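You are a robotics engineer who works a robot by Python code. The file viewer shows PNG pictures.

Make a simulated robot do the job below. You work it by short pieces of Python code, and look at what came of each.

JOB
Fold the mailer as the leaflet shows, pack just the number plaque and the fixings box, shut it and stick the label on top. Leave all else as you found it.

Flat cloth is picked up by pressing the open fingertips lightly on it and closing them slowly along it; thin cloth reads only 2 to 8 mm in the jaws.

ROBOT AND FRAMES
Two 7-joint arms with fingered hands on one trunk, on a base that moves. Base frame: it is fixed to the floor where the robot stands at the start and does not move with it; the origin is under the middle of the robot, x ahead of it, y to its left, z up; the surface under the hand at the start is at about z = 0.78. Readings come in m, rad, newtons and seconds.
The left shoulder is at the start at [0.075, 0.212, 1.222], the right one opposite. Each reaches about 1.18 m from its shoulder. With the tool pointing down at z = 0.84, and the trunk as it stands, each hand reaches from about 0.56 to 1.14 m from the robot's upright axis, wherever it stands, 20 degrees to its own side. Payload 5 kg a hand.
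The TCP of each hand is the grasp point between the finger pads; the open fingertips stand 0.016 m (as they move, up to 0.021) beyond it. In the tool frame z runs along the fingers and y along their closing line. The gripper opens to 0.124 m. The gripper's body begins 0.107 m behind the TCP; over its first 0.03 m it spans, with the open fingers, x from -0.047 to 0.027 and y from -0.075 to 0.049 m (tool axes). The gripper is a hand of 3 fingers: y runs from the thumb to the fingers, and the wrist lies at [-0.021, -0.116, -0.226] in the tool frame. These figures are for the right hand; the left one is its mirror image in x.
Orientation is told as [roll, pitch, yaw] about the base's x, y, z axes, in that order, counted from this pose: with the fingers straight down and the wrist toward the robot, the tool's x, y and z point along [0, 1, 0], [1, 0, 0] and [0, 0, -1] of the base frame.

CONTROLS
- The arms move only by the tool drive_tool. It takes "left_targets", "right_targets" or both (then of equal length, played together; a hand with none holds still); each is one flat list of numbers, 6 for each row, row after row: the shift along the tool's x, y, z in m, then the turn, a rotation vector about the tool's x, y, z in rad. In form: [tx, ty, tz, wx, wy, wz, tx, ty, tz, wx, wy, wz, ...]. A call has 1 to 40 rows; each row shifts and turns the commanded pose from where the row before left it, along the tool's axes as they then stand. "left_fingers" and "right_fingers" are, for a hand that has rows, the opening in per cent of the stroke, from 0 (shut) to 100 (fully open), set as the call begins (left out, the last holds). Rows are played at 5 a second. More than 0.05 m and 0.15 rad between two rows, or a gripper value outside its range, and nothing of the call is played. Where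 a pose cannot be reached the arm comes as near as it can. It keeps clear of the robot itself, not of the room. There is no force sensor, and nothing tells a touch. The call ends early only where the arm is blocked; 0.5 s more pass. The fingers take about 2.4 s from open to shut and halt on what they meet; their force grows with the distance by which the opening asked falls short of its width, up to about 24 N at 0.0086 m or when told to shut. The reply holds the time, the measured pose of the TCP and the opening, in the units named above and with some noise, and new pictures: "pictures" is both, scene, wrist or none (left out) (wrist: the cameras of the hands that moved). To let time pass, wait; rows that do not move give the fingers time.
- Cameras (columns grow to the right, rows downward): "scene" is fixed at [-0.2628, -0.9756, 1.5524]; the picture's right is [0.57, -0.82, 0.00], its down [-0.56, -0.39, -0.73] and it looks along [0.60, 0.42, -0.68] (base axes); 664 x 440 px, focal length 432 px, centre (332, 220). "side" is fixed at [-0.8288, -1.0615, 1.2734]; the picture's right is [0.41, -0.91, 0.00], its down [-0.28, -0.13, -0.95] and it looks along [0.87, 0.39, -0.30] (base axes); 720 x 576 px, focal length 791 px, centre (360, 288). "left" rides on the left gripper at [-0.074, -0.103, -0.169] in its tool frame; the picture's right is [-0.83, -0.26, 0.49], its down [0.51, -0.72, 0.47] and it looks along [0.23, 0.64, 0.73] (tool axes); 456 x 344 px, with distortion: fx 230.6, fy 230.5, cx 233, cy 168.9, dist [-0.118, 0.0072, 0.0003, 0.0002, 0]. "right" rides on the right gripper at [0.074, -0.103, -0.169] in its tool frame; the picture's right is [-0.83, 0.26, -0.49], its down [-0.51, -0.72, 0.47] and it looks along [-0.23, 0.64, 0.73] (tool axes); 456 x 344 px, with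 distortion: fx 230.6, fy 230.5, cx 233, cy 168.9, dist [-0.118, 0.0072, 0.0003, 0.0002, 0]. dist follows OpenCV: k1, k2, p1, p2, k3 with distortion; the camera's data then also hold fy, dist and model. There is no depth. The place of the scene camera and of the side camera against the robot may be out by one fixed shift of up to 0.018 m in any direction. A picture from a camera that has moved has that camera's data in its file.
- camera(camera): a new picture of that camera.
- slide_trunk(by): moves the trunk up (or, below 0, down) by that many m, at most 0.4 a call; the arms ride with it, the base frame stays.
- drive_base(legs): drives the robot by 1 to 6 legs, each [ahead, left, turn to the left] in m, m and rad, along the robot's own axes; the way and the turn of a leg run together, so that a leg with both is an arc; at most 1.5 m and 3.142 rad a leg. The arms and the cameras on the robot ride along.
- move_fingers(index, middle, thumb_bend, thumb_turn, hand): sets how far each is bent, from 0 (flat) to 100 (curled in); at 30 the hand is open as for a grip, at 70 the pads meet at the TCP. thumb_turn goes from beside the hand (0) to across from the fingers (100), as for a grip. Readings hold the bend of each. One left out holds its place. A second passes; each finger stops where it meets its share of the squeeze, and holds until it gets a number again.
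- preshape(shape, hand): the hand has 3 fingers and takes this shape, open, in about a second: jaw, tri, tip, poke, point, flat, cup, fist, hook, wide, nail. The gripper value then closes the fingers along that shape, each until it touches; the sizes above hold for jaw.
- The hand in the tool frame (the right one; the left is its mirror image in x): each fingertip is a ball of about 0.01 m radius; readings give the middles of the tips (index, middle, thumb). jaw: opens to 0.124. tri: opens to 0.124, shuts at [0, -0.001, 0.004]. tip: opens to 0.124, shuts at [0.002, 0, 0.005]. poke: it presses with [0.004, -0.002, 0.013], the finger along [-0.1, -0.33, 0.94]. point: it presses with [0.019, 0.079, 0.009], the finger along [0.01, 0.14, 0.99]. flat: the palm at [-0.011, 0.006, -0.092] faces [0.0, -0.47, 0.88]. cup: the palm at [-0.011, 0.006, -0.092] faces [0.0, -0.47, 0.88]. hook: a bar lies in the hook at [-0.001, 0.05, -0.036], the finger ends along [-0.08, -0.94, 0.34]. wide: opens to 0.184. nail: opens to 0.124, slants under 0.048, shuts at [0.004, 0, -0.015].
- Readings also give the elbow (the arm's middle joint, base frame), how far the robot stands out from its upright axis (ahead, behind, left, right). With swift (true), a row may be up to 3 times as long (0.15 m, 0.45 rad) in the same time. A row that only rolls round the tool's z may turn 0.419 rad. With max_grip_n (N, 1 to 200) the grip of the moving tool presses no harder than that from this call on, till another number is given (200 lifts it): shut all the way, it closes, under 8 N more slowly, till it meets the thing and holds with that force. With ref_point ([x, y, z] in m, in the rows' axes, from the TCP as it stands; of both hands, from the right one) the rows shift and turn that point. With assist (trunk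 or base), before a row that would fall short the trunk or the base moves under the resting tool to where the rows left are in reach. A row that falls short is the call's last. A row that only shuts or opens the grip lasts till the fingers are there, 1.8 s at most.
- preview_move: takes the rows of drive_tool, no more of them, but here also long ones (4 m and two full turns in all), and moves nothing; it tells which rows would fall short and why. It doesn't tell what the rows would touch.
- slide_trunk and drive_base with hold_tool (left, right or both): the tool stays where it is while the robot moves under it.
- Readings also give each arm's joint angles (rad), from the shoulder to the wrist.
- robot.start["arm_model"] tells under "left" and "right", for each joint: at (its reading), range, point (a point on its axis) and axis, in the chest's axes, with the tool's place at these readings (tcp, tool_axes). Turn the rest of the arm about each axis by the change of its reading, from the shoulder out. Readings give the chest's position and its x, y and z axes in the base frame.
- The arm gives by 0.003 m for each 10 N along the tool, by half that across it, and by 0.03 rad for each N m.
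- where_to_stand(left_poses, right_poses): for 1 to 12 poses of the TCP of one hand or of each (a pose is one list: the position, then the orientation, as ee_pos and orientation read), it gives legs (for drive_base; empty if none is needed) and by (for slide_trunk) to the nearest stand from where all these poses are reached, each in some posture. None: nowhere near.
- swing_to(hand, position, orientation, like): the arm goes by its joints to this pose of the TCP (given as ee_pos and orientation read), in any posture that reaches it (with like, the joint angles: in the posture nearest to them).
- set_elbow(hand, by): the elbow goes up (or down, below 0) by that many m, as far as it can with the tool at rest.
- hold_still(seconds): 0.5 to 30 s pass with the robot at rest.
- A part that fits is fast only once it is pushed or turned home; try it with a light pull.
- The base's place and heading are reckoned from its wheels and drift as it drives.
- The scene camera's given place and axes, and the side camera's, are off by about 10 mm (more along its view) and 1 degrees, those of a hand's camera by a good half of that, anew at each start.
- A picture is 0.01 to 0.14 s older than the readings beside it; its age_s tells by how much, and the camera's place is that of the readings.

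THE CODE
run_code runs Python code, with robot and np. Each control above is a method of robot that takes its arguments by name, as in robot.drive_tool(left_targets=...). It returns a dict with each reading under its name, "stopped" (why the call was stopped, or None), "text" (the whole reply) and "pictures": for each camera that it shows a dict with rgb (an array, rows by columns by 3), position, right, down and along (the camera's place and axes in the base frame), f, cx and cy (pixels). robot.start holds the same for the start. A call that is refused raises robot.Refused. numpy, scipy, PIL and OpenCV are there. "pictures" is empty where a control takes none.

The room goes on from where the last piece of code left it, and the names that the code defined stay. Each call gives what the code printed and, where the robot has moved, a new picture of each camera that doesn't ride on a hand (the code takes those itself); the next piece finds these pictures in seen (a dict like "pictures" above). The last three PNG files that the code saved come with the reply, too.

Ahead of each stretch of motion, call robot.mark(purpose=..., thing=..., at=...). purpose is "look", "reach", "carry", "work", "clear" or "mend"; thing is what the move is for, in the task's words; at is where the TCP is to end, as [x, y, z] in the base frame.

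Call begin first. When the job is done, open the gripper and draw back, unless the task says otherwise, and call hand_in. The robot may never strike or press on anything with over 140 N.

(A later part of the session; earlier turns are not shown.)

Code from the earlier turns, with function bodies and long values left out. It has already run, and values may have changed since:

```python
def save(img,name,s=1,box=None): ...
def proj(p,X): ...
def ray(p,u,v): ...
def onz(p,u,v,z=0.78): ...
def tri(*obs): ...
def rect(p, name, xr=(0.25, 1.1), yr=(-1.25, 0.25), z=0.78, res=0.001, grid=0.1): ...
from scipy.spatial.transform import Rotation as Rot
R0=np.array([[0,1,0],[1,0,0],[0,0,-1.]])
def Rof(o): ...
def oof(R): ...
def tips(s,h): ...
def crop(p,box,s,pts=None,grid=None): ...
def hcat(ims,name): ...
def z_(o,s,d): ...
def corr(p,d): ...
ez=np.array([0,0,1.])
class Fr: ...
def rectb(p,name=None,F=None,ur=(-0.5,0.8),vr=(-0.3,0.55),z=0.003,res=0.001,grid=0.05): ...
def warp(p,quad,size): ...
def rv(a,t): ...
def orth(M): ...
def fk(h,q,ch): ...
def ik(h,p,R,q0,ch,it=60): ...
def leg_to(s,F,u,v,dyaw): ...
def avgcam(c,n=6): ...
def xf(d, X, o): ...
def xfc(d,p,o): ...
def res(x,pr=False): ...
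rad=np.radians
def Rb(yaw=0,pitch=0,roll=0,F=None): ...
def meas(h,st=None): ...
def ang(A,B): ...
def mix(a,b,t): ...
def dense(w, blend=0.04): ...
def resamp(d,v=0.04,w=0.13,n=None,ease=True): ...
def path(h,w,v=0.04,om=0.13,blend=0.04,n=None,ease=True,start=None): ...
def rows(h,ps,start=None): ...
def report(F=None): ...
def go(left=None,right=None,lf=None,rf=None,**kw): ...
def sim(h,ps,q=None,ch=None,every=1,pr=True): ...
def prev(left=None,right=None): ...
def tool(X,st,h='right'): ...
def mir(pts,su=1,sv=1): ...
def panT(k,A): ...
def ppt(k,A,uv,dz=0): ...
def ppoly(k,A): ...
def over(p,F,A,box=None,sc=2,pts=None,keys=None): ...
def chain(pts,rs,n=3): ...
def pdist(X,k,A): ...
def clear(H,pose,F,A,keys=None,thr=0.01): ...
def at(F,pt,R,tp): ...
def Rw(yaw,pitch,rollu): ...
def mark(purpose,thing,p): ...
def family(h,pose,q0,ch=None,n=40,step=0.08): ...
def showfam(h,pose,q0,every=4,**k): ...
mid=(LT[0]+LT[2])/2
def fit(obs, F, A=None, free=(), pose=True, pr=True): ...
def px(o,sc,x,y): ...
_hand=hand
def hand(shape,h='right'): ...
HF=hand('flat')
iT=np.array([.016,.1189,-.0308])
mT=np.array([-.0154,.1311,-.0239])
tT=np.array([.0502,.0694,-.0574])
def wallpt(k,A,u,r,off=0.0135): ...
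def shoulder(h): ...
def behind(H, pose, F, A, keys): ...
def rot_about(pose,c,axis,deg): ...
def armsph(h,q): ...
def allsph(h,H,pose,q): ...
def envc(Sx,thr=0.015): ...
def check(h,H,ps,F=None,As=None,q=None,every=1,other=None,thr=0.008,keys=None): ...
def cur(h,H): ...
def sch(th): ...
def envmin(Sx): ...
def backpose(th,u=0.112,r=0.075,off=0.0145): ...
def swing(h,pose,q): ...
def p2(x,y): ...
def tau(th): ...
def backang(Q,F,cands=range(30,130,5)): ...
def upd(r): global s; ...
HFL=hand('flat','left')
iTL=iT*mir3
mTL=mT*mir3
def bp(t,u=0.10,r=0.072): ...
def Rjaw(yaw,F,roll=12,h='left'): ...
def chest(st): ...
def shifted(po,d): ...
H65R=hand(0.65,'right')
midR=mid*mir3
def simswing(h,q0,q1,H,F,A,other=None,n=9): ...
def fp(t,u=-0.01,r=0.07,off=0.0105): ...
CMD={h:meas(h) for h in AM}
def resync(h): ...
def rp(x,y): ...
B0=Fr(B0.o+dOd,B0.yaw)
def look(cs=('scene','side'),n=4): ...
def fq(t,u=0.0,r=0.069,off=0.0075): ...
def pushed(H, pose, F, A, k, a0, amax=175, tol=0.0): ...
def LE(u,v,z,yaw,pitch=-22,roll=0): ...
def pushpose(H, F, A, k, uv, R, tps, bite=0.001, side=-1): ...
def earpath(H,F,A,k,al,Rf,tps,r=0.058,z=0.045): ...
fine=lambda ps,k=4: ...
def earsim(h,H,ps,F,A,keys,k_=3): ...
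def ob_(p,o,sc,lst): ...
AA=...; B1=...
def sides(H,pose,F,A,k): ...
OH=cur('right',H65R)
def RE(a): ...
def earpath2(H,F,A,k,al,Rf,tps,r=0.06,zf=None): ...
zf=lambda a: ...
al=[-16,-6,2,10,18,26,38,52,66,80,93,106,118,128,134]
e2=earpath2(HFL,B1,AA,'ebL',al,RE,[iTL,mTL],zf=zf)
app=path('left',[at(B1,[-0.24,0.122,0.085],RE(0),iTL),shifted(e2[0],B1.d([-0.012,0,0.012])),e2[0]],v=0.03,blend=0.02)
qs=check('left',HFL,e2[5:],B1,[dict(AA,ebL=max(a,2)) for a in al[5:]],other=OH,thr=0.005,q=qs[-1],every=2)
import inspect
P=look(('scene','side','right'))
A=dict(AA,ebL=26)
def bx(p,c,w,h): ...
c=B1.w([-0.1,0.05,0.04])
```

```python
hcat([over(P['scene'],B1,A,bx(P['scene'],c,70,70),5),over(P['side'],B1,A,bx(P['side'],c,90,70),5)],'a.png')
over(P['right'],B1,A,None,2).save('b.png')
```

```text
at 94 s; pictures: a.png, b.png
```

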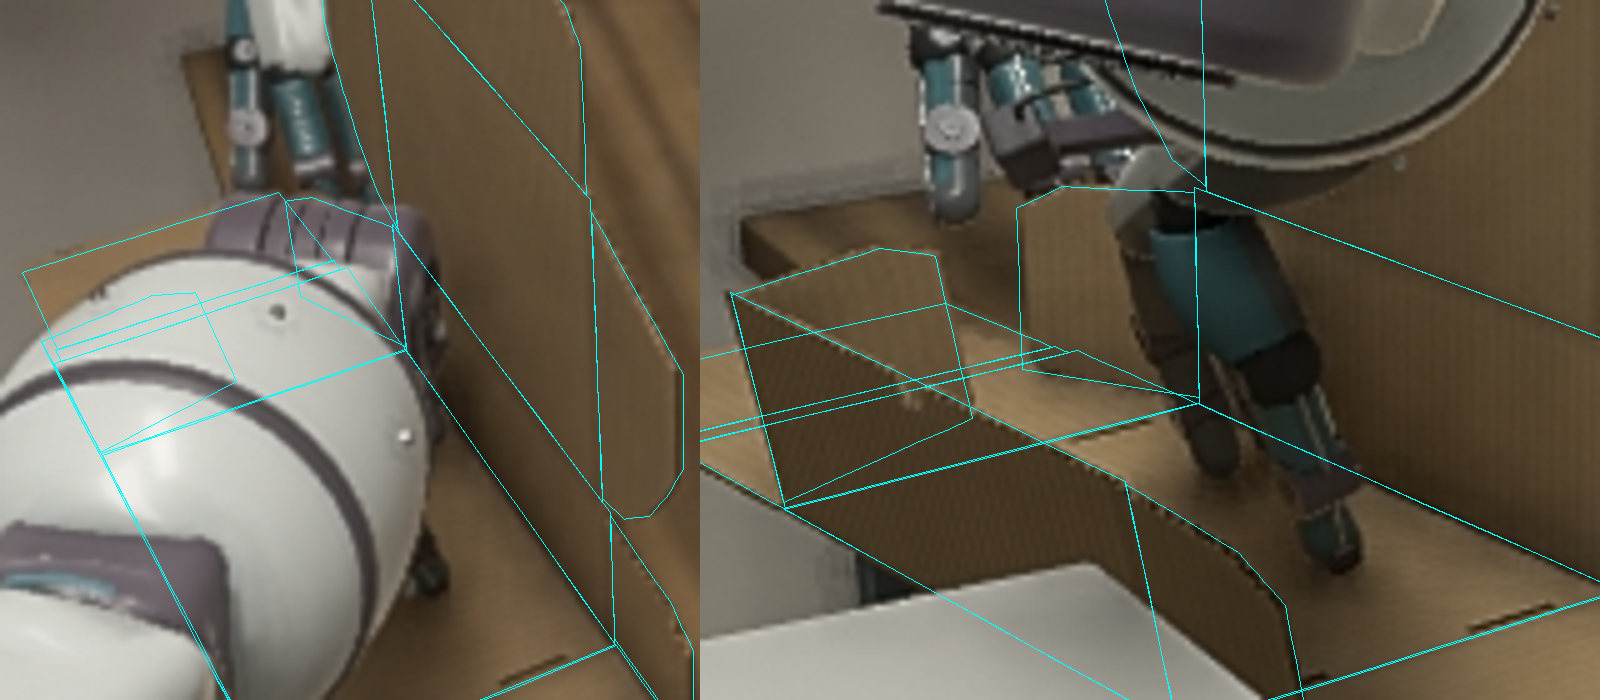

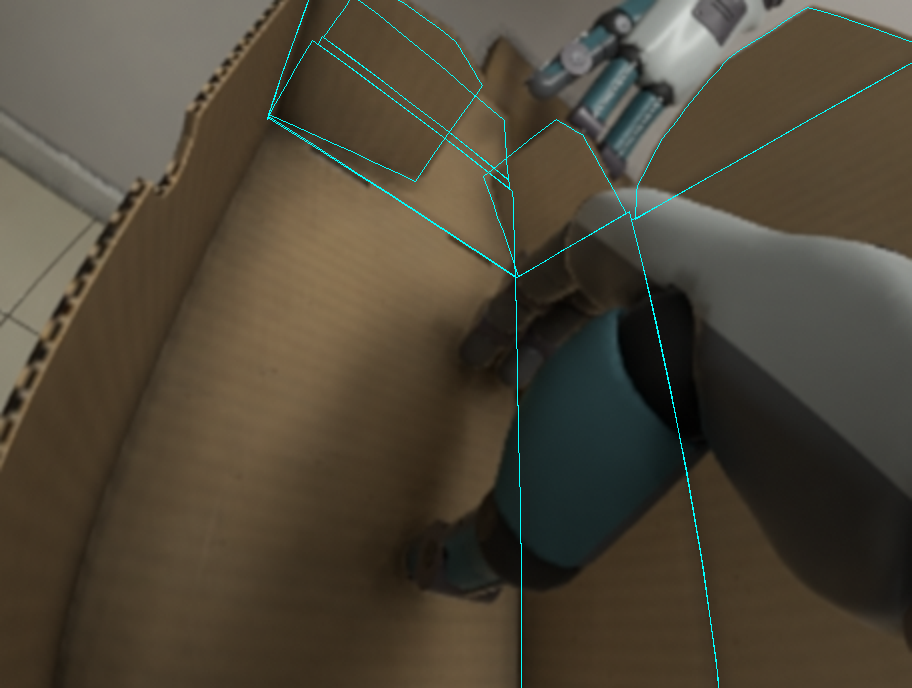

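```python
mark('work','back-left ear of the mailer',e2[-1][0])
print(go(left=e2[6:]));report(B1)
P=look(('scene','side','right'))
A=dict(AA,ebL=134)
hcat([over(P['scene'],B1,A,bx(P['scene'],c,70,70),5),over(P['side'],B1,A,bx(P['side'],c,90,70),5)],'a.png')
over(P['right'],B1,A,None,2).save('b.png')
```

```text
True
left tcp [-0.2253 -0.0003  0.0637] err [-0.6  0.4  0.6] rot [ 0.005 -0.001 -0.005] w 0.0001 elbow [-0.3  -0.63  0.18] q [1.07, 0.543, -0.438, 1.529, 1.002, -1.742, -0.923]
   tips [[-0.1022, 0.0043, 0.0532], [-0.0964, 0.037, 0.0445], [-0.1334, -0.0365, 0.096]] [0.0, 0.0, 70.0, 0.0]
right tcp [0.001  0.0376 0.0198] err [-0.2  0.1  5.5] rot [ 0.001 -0.002 -0.002] w 0.0795 elbow [ 0.53 -0.39  0.36] q [1.688, 0.499, -1.674, 1.485, 1.381, -0.609, -0.414]
   tips [[-0.0474, 0.0437, 0.0146], [-0.0429, 0.0664, 0.0201], [0.0525, 0.0254, 0.0158]] [45.0, 44.0, 45.0, 99.0]
at 97 s; pictures: scene, side, a.png, b.png
```

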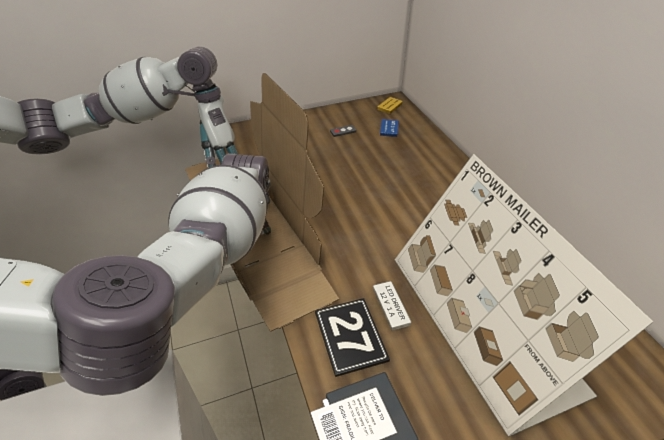

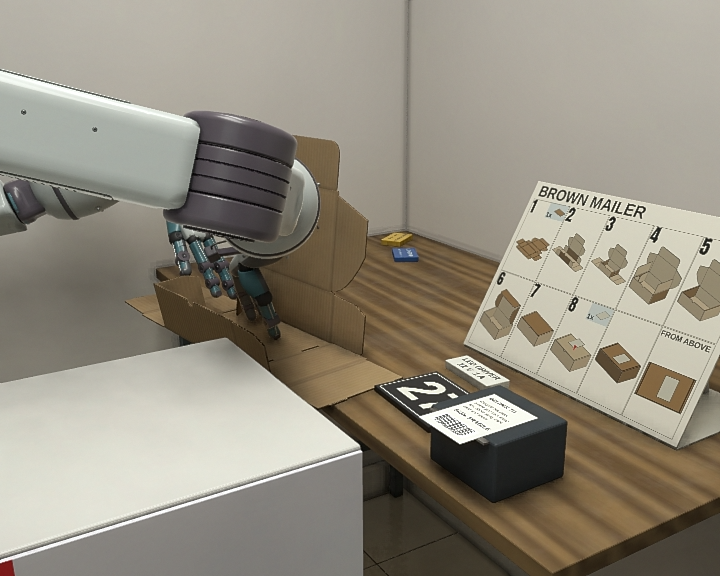

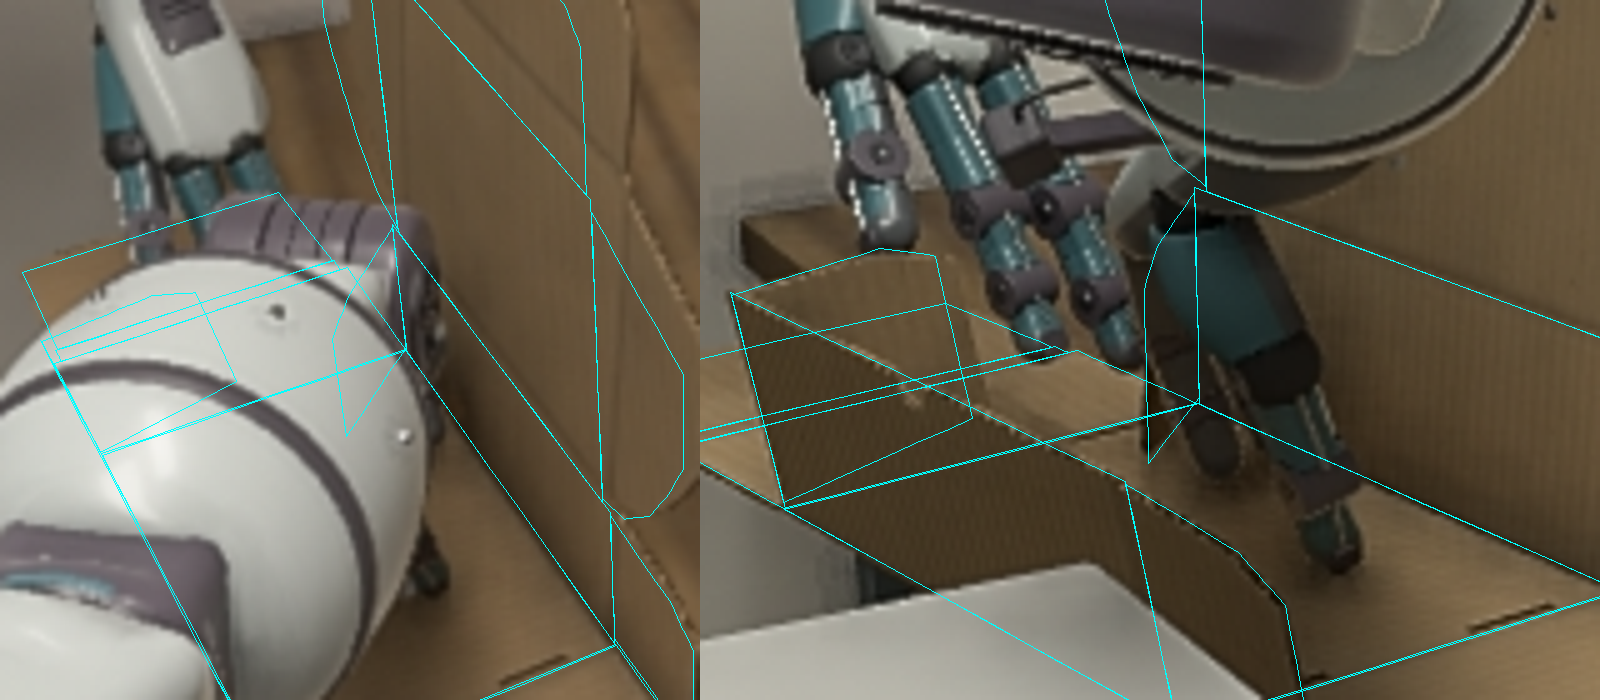

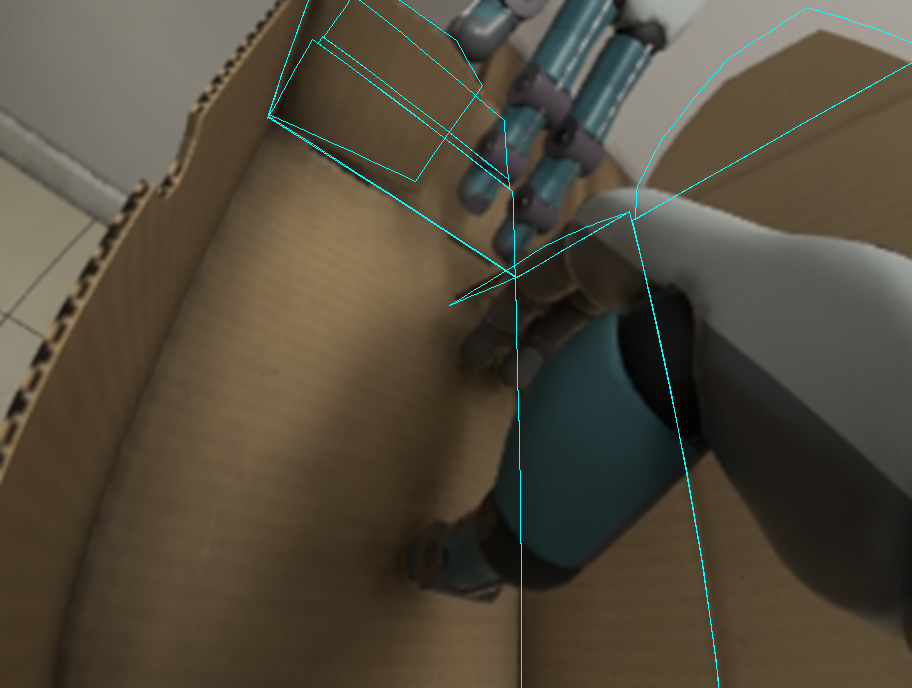

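```python
def ypr(R,F):
    M=F.M.T@R@R0.T@np.eye(3)
    Z=rv(ez,-F.yaw)@R@R0.T
    y,p,r=Rot.from_matrix(Z).as_euler('ZYX',degrees=True);return np.round([y,-p,r],1)
for nm in ('e1','e2'):
    print(nm)
    for po in globals()[nm]: print(B1.l(po[0]+po[1]@iTL).round(3),B1.l(po[0]+po[1]@mTL).round(3),ypr(po[1],B1))
print(iT,mT,tT,mid,midR)
print(HF.round(3))
```

```text
e1
[-0.227 -0.04   0.062] [-0.244 -0.012  0.051] [-41.9 -22.    0. ]
[-0.227 -0.025  0.063] [-0.245  0.002  0.052] [-41.9 -22.    0. ]
[-0.227 -0.009  0.064] [-0.241  0.02   0.053] [-48.8 -22.    0. ]
[-0.221  0.005  0.065] [-0.231  0.036  0.055] [-55.8 -22.    0. ]
[-0.21   0.016  0.067] [-0.217  0.048  0.056] [-62.7 -22.    0. ]
[-0.2    0.055  0.056] [-0.203  0.088  0.045] [-69.6 -22.    0. ]
[-0.181  0.057  0.057] [-0.18   0.09   0.046] [-76.5 -22.    0. ]
[-0.165  0.053  0.057] [-0.161  0.086  0.046] [-82.7 -22.    0. ]
[-0.152  0.047  0.057] [-0.145  0.078  0.046] [-88.1 -22.    0. ]
[-0.144  0.04   0.057] [-0.134  0.071  0.046] [-91.9 -22.    0. ]
e2
[-0.184  0.12   0.022] [-0.167  0.149  0.016] [-101.  -16.    8.]
[-0.188  0.108  0.022] [-0.171  0.137  0.016] [-101.  -16.    8.]
[-0.19   0.1    0.023] [-0.174  0.129  0.017] [-100.8  -16.1    7.7]
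[-0.191  0.091  0.026] [-0.175  0.121  0.019] [-100.2  -16.3    6.7]
[-0.191  0.083  0.029] [-0.175  0.112  0.022] [-99.6 -16.6   5.6]
[-0.19   0.074  0.032] [-0.174  0.104  0.024] [-98.8 -16.9   4.5]
[-0.185  0.062  0.036] [-0.172  0.093  0.027] [-96.4 -17.3   2.9]
[-0.177  0.05   0.041] [-0.166  0.081  0.032] [-93.6 -17.7   1.1]
[-0.166  0.04   0.046] [-0.156  0.071  0.036] [-91.  -18.2   0. ]
[-0.162  0.001  0.05 ] [-0.153  0.033  0.04 ] [-88.6 -18.7  -0. ]
[-0.147 -0.003  0.053] [-0.14   0.029  0.043] [-86.3 -19.    0. ]
[-0.132 -0.004  0.053] [-0.126  0.028  0.043] [-84.1 -19.    0. ]
[-0.118 -0.002  0.053] [-0.113  0.03   0.043] [-82.1 -19.    0. ]
[-0.107  0.002  0.053] [-0.103  0.034  0.043] [-80.3 -19.    0. ]
[-0.101  0.005  0.053] [-0.098  0.037  0.043] [-80. -19.   0.]
[ 0.016   0.1189 -0.0308] [-0.0154  0.1311 -0.0239] [ 0.0502  0.0694 -0.0574] [-0.00345 -0.00095  0.00445] [ 0.00345 -0.00095  0.00445]
[[-0.014  0.038 -0.099  0.012]
 [-0.014  0.056 -0.087  0.012]
 [-0.014  0.075 -0.076  0.012]
 [-0.014  0.094 -0.064  0.012]
 [-0.014  0.102 -0.056  0.012]
 [-0.015  0.11  -0.048  0.012]
 [-0.015  0.119 -0.04   0.012]
 [-0.015  0.123 -0.035  0.011]
 [-0.015  0.127 -0.029  0.011]
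 [-0.015  0.131 -0.024  0.01 ]
 [ 0.013  0.03  -0.092  0.012]
 [ 0.013  0.045 -0.082  0.012]
 [ 0.014  0.061 -0.073  0.012]
 [ 0.014  0.076 -0.063  0.012]
 [ 0.014  0.085 -0.056  0.012]
 [ 0.015  0.094 -0.05   0.011]
 [ 0.015  0.103 -0.043  0.011]
 [ 0.015  0.108 -0.039  0.011]
 [ 0.016  0.114 -0.035  0.011]
 [ 0.016  0.119 -0.031  0.01 ]
 [ 0.008 -0.04  -0.125  0.02 ]
 [ 0.017 -0.024 -0.115  0.018]
 [ 0.027 -0.009 -0.105  0.017]
 [ 0.036  0.007 -0.095  0.015]
 [ 0.04   0.019 -0.088  0.014]
 [ 0.043  0.032 -0.08   0.014]
 [ 0.047  0.044 -0.073  0.013]
 [ 0.048  0.052 -0.068  0.012]
 [ 0.049  0.061 -0.063  0.012]
 [ 0.05   0.069 -0.057  0.012]
 [-0.021  0.03  -0.1    0.016]
 [-0.021  0.013 -0.11   0.017]
 [-0.021 -0.003 -0.12   0.019]
 [-0.021 -0.02  -0.13   0.02 ]
 [-0.021 -0.03  -0.137  0.023]
 [-0.021 -0.04  -0.143  0.027]
 [-0.021 -0.05  -0.15   0.03 ]
 [ 0.008  0.025 -0.097  0.016]
 [ 0.007  0.01  -0.106  0.017]
 [ 0.006 -0.005 -0.116  0.019]
 [ 0.005 -0.02  -0.125  0.02 ]
 [ 0.002 -0.028 -0.13   0.022]
 [-0.002 -0.037 -0.135  0.023]
 [-0.005 -0.045 -0.14   0.025]
 [-0.021 -0.07  -0.165  0.042]
 [-0.021 -0.09  -0.19   0.042]
 [-0.021 -0.116 -0.226  0.062]
 [ 0.074 -0.103 -0.169  0.018]
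 [ 0.04  -0.09  -0.172  0.008]]
at 97 s; pictures: none, as the robot has not moved
```

```python
for nm in ('e','l1','l2','out','app'):
    print(nm)
    for po in globals()[nm]: print(B1.l(po[0]+po[1]@iTL).round(3),B1.l(po[0]+po[1]@mTL).round(3),ypr(po[1],B1))
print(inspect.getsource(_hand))
print(H65R.round(3))
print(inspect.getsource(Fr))
```

```text
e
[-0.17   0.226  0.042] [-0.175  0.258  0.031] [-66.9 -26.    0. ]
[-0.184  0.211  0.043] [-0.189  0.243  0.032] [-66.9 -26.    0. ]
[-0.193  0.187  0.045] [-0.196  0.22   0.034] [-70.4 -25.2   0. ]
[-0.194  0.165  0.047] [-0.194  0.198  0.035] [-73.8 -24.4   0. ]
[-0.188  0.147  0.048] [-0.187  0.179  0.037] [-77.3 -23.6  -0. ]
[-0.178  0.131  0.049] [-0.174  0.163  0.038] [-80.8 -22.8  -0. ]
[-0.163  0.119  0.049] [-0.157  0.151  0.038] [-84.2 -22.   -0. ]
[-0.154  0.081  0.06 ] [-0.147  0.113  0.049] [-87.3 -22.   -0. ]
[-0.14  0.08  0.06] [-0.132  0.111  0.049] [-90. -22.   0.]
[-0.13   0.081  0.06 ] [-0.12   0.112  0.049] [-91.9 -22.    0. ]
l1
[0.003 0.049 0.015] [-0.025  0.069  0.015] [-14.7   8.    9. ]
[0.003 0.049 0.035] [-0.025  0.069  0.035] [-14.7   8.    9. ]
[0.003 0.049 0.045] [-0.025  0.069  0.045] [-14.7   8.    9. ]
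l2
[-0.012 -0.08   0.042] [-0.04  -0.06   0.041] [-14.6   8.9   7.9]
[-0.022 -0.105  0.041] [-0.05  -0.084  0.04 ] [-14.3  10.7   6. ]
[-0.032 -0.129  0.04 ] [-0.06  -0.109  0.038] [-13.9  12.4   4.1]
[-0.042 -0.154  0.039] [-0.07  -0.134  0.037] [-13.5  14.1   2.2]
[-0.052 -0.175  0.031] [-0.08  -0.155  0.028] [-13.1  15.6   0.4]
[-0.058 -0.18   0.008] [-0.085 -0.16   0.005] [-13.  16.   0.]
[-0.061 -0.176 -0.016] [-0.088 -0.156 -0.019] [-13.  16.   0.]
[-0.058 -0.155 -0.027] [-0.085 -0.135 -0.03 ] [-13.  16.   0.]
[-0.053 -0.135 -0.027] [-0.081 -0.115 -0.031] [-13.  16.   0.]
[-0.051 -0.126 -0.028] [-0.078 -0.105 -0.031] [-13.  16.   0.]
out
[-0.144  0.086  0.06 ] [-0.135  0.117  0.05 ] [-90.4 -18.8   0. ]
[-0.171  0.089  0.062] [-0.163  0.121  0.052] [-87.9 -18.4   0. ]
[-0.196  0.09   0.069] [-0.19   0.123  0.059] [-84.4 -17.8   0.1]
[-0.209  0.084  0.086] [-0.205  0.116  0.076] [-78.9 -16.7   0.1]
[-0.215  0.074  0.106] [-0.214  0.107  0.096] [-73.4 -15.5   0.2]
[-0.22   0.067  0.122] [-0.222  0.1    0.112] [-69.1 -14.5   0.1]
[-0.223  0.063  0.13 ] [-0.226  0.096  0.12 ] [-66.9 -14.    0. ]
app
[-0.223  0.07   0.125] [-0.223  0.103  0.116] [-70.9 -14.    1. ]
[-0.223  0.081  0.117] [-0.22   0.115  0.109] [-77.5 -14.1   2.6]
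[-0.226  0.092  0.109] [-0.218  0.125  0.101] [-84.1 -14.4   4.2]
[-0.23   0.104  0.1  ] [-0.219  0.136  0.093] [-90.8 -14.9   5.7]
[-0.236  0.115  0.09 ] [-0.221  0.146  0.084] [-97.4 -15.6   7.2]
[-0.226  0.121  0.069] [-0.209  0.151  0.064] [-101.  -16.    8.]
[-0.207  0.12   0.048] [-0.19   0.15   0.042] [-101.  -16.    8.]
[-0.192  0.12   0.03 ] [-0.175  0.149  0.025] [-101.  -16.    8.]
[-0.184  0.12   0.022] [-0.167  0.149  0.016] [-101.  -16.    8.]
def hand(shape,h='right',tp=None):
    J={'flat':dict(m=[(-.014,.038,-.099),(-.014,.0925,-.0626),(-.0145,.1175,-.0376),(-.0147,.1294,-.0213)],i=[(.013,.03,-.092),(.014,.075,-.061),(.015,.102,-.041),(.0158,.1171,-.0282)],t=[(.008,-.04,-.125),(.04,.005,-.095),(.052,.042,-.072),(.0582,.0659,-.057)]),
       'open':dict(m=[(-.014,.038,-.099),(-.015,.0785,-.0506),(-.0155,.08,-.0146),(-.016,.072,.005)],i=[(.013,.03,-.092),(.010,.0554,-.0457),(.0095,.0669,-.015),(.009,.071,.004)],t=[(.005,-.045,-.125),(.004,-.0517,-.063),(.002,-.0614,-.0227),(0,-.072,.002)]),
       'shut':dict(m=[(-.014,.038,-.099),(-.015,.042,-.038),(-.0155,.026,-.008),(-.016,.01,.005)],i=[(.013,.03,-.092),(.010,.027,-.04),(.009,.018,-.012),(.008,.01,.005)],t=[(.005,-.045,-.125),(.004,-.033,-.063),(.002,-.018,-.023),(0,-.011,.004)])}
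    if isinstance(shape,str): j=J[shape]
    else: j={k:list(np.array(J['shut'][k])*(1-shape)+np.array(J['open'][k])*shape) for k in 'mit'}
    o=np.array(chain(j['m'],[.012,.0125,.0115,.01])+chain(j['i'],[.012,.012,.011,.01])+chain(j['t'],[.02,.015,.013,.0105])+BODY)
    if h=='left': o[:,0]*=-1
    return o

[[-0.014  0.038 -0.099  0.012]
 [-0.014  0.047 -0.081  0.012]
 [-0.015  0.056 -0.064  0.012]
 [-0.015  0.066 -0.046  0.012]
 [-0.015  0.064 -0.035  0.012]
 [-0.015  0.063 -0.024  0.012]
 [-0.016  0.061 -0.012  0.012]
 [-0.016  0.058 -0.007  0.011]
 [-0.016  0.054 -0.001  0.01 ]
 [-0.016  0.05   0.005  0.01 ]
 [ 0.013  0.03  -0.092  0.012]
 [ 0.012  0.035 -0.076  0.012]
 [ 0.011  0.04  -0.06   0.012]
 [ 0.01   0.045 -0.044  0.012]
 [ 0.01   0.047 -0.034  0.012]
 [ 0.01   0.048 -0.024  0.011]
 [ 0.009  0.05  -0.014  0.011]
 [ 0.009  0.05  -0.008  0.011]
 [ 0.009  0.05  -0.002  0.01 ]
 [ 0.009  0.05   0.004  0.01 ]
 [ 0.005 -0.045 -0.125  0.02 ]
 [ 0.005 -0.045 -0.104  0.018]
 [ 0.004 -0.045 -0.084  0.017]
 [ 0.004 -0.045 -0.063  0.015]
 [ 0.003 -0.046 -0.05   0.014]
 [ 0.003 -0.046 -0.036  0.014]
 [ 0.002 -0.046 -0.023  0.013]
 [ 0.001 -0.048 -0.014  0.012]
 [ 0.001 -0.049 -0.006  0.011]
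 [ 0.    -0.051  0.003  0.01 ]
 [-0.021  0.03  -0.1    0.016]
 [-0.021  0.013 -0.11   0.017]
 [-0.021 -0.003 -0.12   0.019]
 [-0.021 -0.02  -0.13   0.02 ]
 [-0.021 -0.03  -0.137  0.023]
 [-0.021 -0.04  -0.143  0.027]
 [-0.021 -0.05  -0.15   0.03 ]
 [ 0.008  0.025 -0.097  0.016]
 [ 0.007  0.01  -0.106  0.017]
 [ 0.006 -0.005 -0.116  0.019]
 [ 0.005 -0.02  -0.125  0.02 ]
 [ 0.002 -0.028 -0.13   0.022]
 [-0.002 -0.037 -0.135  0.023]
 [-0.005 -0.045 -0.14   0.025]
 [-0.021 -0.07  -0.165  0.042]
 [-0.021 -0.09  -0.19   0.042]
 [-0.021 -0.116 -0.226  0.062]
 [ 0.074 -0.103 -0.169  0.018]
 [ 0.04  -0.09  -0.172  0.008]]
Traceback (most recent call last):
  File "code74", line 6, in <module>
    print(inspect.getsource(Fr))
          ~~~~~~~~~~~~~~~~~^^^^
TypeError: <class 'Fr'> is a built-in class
at 97 s; pictures: none, as the robot has not moved
```

```python
B2=Fr(B0.w([0.02,-0.148,0]),B0.yaw+rad(-3))
AA['ebL']=90
lw=[at(B1,(-0.15,0.012,0.065),Rb(-78,-17,0,B1),iTL),at(B1,(-0.175,0.012,0.12),Rb(-65,-10,0,B1),iTL),at(B1,(-0.16,0.005,0.165),Rb(-45,-3,3,B1),iTL)]
pl=path('left',lw,v=0.035)
def carry(po,Fa,Fb): return (Fb.w(Fa.l(po[0])),Fb.M@Fa.M.T@po[1])
rt=carry(CMD['right'],B1,B2)
pr=[CMD['right']]*4+path('right',[rt],v=0.009,om=0.035)
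print(len(pl),len(pr))
O=cur('right',H65R)
ql=check('left',HFL,pl,B1,AA,other=O)
qr=check('right',H65R,pr,every=3,other=allsph('left',HFL,pl[-1],ql[-1]))
print(prev(pl,pr))
```

```text
8 12
0  m0.27 q [ 1.1  0.6 -0.4  1.5  1.  -1.7 -0.9] el [-0.31 -0.64  0.19] {'efL': (7, 29, 'out'), 'ebL': (-10, 4, 'out')}
1  m0.28 q [ 1.   0.6 -0.4  1.5  1.1 -1.7 -0.9] el [-0.32 -0.65  0.19] {'ebL': (3, 9, 'out')}
2  m0.30 q [ 1.   0.6 -0.3  1.6  1.1 -1.7 -0.8] el [-0.34 -0.67  0.19] {}
3  m0.32 q [ 0.9  0.6 -0.2  1.7  1.1 -1.7 -0.7] el [-0.34 -0.69  0.18] {}
4  m0.35 q [ 0.9  0.6 -0.2  1.8  1.1 -1.7 -0.6] el [-0.34 -0.71  0.17] {}
5  m0.38 q [ 0.8  0.6 -0.1  1.8  1.  -1.6 -0.5] el [-0.34 -0.73  0.16] {}
6  m0.40 q [ 0.8  0.6 -0.1  1.9  1.  -1.6 -0.4] el [-0.34 -0.74  0.15] {}
7  m0.41 q [ 0.8  0.6 -0.1  2.   1.  -1.6 -0.4] el [-0.33 -0.75  0.15] {}
0  m0.89 q [ 1.7  0.5 -1.7  1.5  1.4 -0.6 -0.4] el [ 0.53 -0.39  0.36] {'table': (0, 29)}
3  m0.89 q [ 1.7  0.5 -1.7  1.5  1.4 -0.6 -0.4] el [ 0.53 -0.39  0.36] {'table': (0, 29)}
6  m0.88 q [ 1.7  0.5 -1.7  1.5  1.3 -0.6 -0.3] el [ 0.52 -0.39  0.36] {'table': (0, 29)}
9  m0.86 q [ 1.7  0.5 -1.7  1.4  1.2 -0.6 -0.1] el [ 0.51 -0.38  0.36] {'table': (0, 29)}
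11  m0.85 q [ 1.7  0.4 -1.7  1.4  1.2 -0.6 -0.1] el [ 0.5  -0.38  0.36] {'table': (0, 29)}
Traceback (most recent call last):
  File "code75", line 12, in <module>
    print(prev(pl,pr))
          ~~~~^^^^^^^
  File "code14", line 76, in prev
    print(robot.preview_move(**a)['text'])
          ~~~~~~~~~~~~~~~~~~^^^^^
Refused: give rows for one hand, or as many for the one as for the other
at 97 s; pictures: none, as the robot has not moved
```

```python
pl=pl+[pl[-1]]*(len(pr)-len(pl))
prev(pl,pr)
mark('carry','mailer blank',rt[0])
print(go(left=pl,right=pr));report(B2)
P=look(('scene','side','right','left'))
c=B2.w([0,0,0.1])
hcat([over(P['scene'],B2,AA,bx(P['scene'],c,130,140),3),over(P['side'],B2,AA,bx(P['side'],c,160,150),3)],'a.png')
hcat([over(P['right'],B2,AA,None,2),over(P['left'],B2,AA,None,2)],'b.png')
```

```text
every row is in reach
left fingertips at the last pose, as now bent (base frame): [[0.307, -0.192, 0.945], [0.34, -0.193, 0.941], [0.256, -0.159, 0.974]]
right fingertips at the last pose, as now bent (base frame): [[0.34, -0.33, 0.789], [0.356, -0.347, 0.794], [0.266, -0.399, 0.79]]
True
left tcp [-0.2162 -0.1608  0.1405] err [-0.5 -2.9 -0.8] rot [ 0.006  0.    -0.004] w 0.0001 elbow [-0.34 -0.75  0.15] q [0.768, 0.639, -0.091, 1.963, 0.963, -1.588, -0.356]
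   tips [[-0.136, -0.0696, 0.1636], [-0.1563, -0.0418, 0.1595], [-0.1317, -0.1297, 0.1924]] [0.0, 0.0, 70.0, 0.0]
right tcp [0.0012 0.0352 0.0203] err [ 0.1 -2.2  6. ] rot [-0.004 -0.004  0.005] w 0.076 elbow [ 0.5  -0.38  0.36] q [1.693, 0.447, -1.67, 1.421, 1.176, -0.623, -0.087]
   tips [[-0.0472, 0.0409, 0.015], [-0.0417, 0.0618, 0.0204], [0.0489, 0.0253, 0.0158]] [45.0, 46.0, 46.0, 100.0]
at 100 s; pictures: scene, side, a.png, b.png
```

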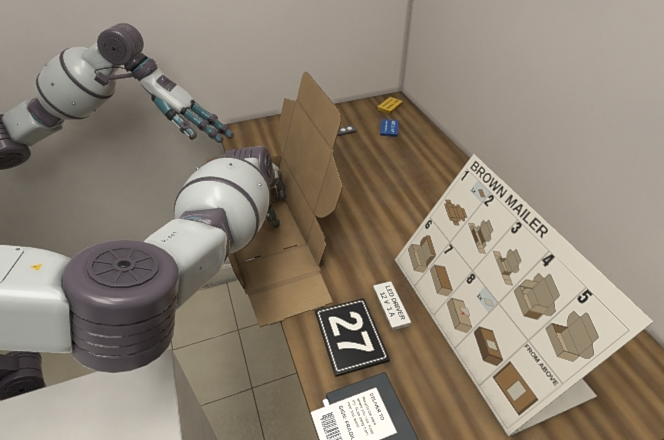

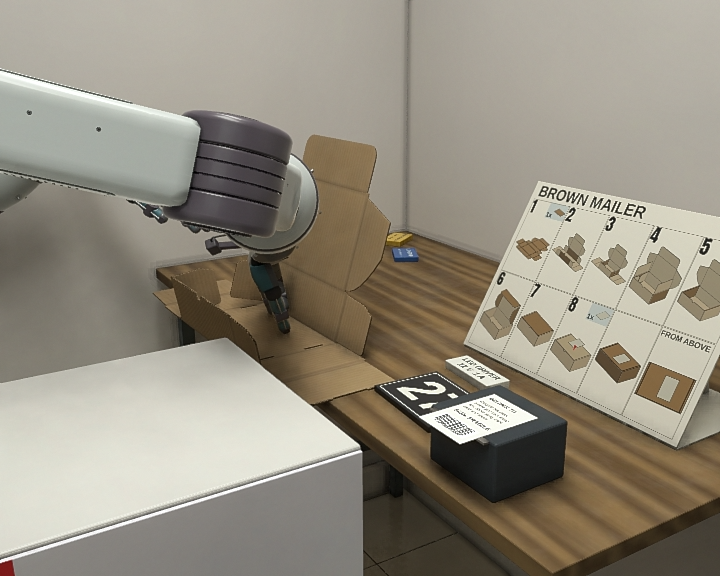

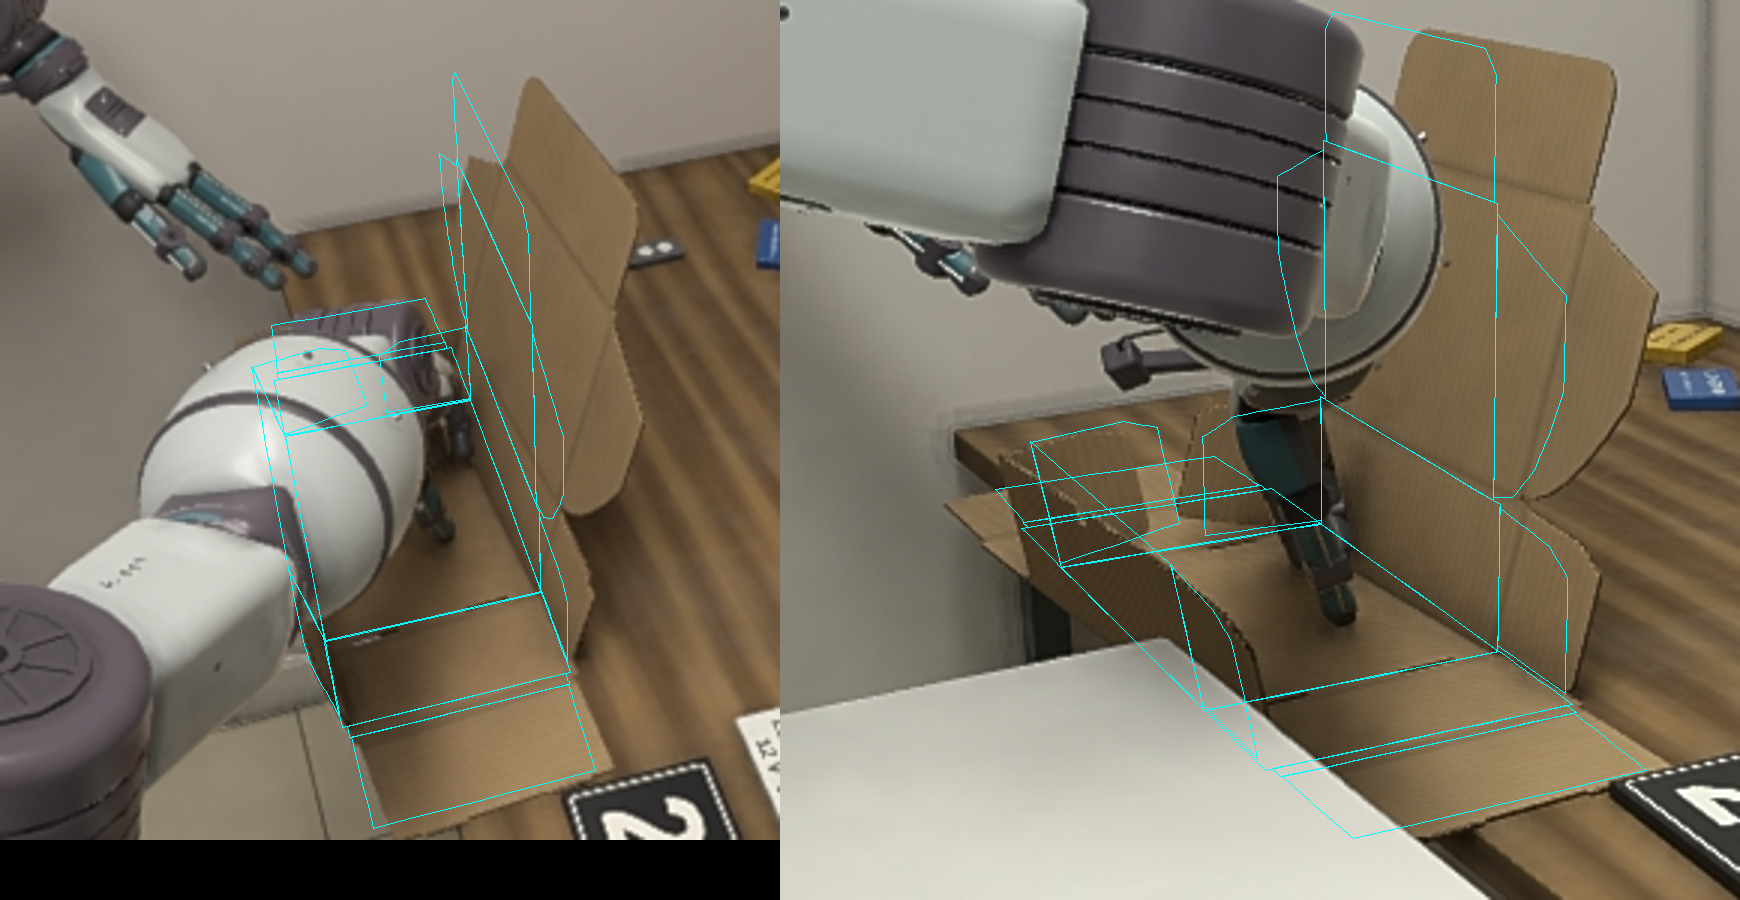

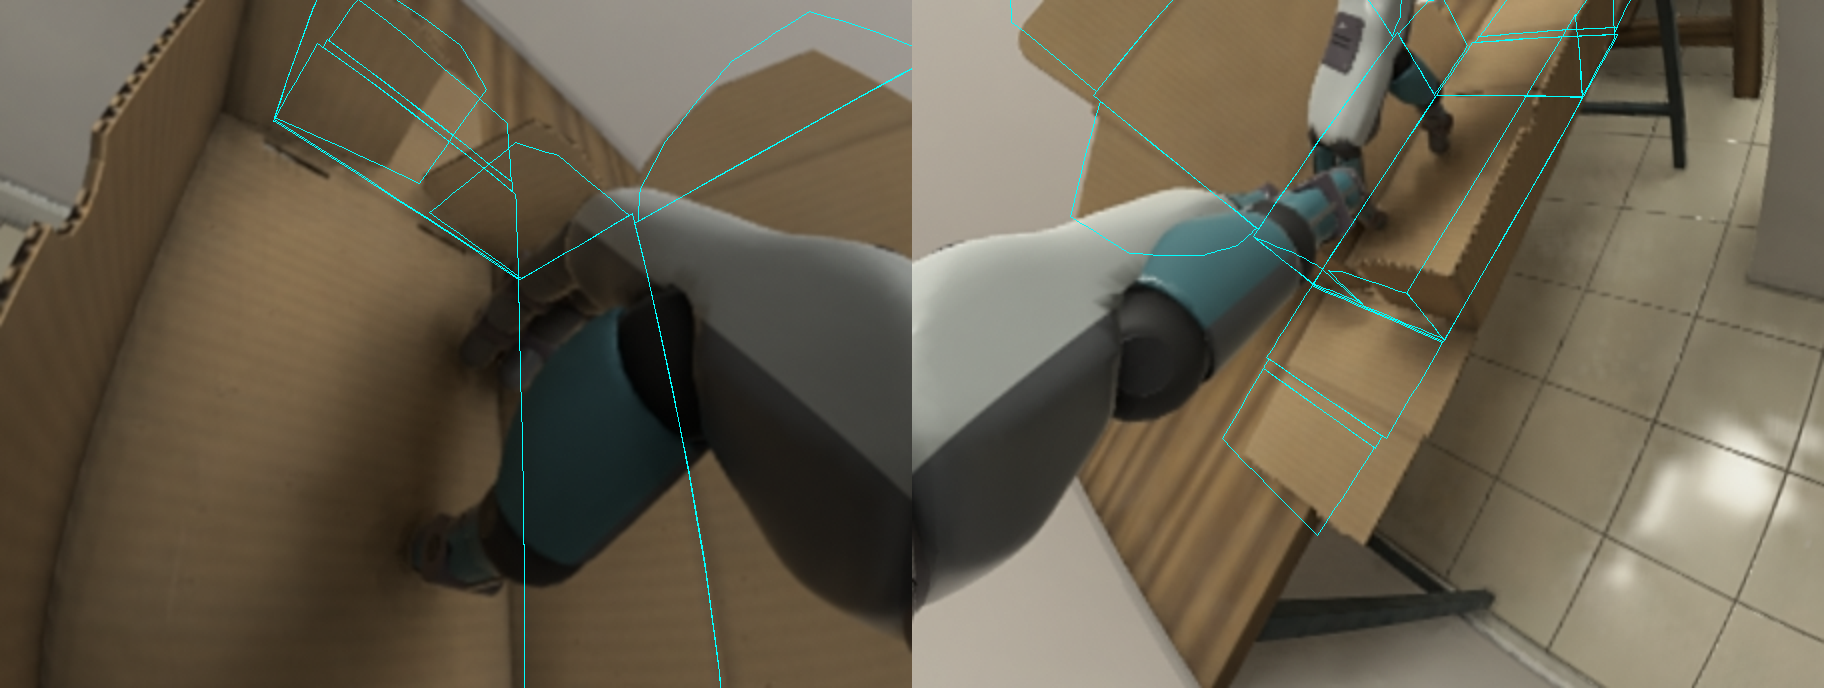

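```python
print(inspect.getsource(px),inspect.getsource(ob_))
crop(P['scene'],(220,60,360,340),5).save('a.png')
crop(P['side'],(140,120,410,420),4).save('b.png')
crop(P['left'],(130,0,330,290),4).save('c.png')
```

```text
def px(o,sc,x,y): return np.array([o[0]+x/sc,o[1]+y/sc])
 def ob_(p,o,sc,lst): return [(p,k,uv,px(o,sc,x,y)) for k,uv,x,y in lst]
at 100 s; pictures: a.png, b.png, c.png
```

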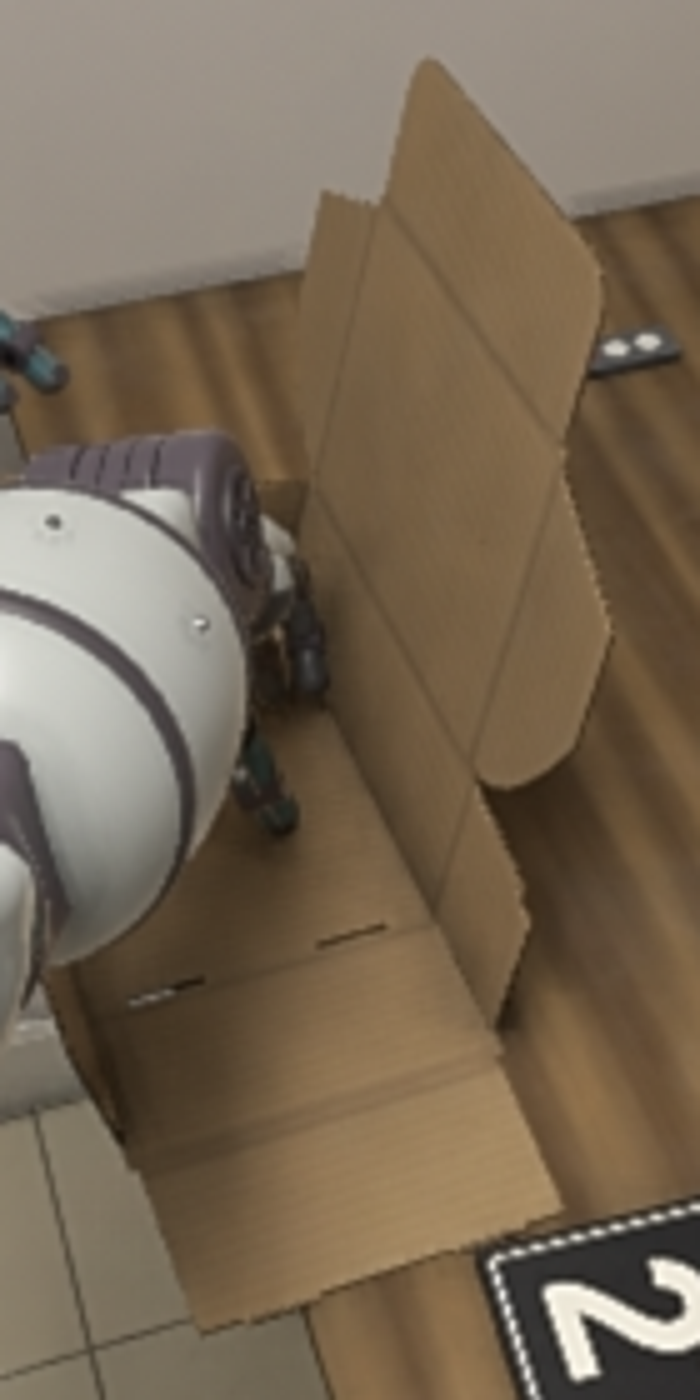

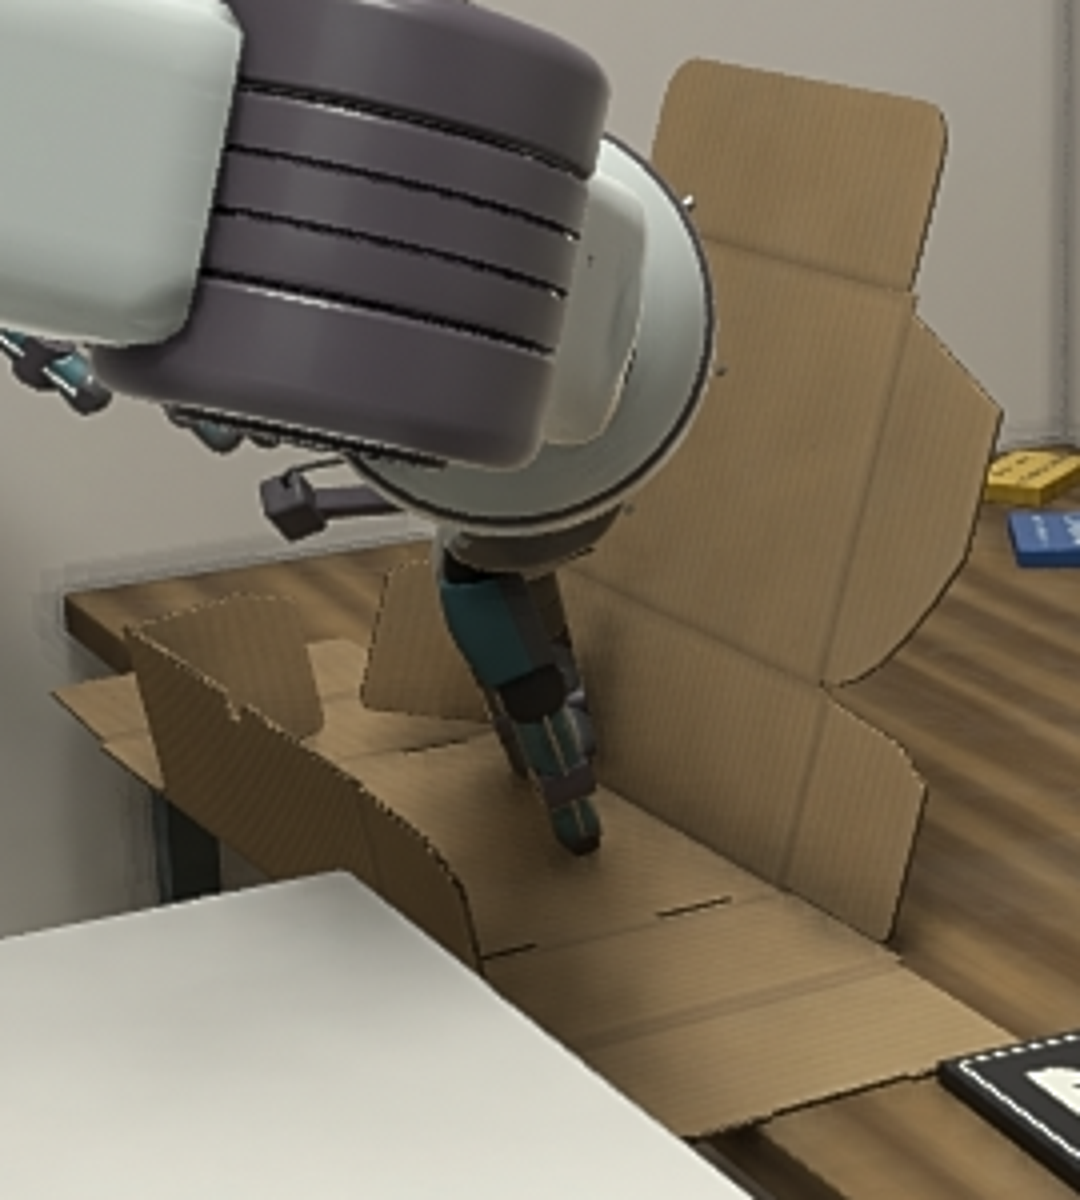

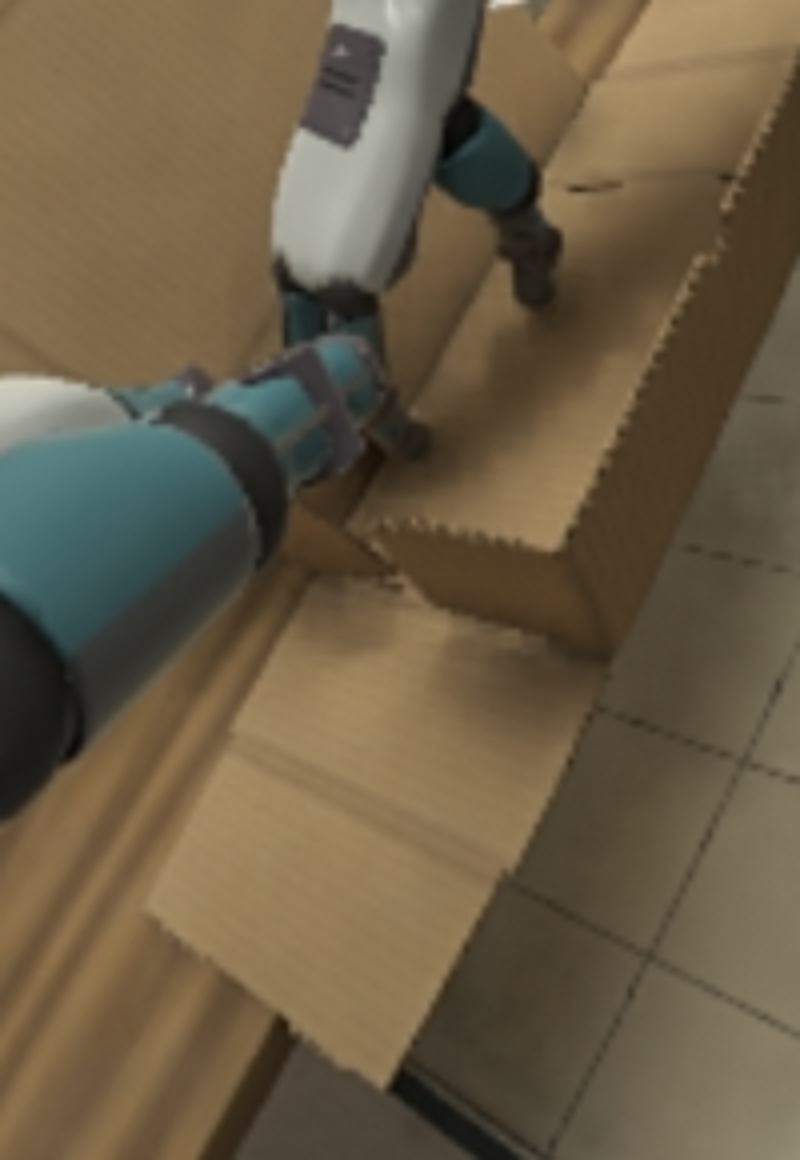

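```python
obs=ob_(P['scene'],(220,60),5,[('siR',(0.313,0.08),562,1212),('siR',(0.313,-0.08),200,1335),('soR',(0.22,0.088),500,1050),('soR',(0.22,-0.088),131,1168),('lid',(0.122,0.343),563,447),('lid',(-0.122,0.343),383,200),('back',(0.13,0.175),475,772),('base',(0.131,0.088),436,922)])
obs+=ob_(P['side'],(140,120),4,[('siL',(-0.313,-0.08),52,693),('lid',(0.122,0.343),915,297),('back',(0.13,0.175),828,688),('base',(0.131,0.088),783,890),('soR',(0.22,0.088),902,956),('front',(-0.13,-0.174),127,632),('front',(0.13,-0.174),360,785),('ebL',(-0.211,0.091),360,706),('efL',(-0.211,-0.091),326,732)])
obs+=ob_(P['left'],(130,0),4,[('siL',(-0.313,-0.08),387,1090),('siL',(-0.313,0.08),148,910),('soL',(-0.22,-0.088),514,872),('base',(-0.131,-0.088),610,658),('front',(-0.13,-0.174),562,550)])
B2,AA=fit(obs,B2,AA,('back','front','ebL','efL','lid'))
report(B2)
print(clear(H65R,meas('right'),B2,AA,thr=0.03))
```

```text
res [[0.2, -0.1], [0.5, -0.1], [0.6, 0.3], [-0.4, 0.4], [0.2, 3.1], [-0.6, 0.0], [0.0, 2.0], [0.4, -0.3], [0.1, 0.1], [0.0, 1.0], [0.4, 1.4], [1.2, 0.3], [0.2, 0.7], [-0.7, -1.2], [0.5, 0.7], [-0.3, 0.4], [-0.1, 0.2], [-0.9, 0.7], [-0.7, -0.1], [0.1, 0.2], [1.4, 1.2], [-0.2, 1.1]] 
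frame [ 0.0298 -0.1619  0.    ] yaw 1.88 {'back': 74.7, 'front': 80.4, 'ebR': 0.0, 'efL': 89.8, 'ebL': 86.9, 'soL': 0.0, 'lid': -1.7, 'efR': 0.0}
left tcp [-0.2384 -0.1276  0.1405] err [-0.8 -2.9 -0.8] rot [ 0.006 -0.    -0.004] w 0.0001 elbow [-0.34 -0.75  0.15] q [0.768, 0.639, -0.091, 1.963, 0.963, -1.588, -0.356]
   tips [[-0.1508, -0.0435, 0.1636], [-0.1686, -0.0142, 0.1595], [-0.1516, -0.1038, 0.1924]] [0.0, 0.0, 70.0, 0.0]
right tcp [-0.0052  0.0492  0.0203] err [-0.1 -2.2  6. ] rot [-0.004 -0.004  0.005] w 0.076 elbow [ 0.5  -0.38  0.36] q [1.693, 0.447, -1.67, 1.421, 1.176, -0.623, -0.087]
   tips [[-0.0529, 0.059, 0.015], [-0.0456, 0.0793, 0.0204], [0.0415, 0.0353, 0.0158]] [45.0, 46.0, 46.0, 100.0]
{'base': (3, 19, 'in'), 'back': (0, 9, 'in'), 'lid': (27, 3, 'in'), 'table': (7, 19)}
at 100 s; pictures: none, as the robot has not moved
```

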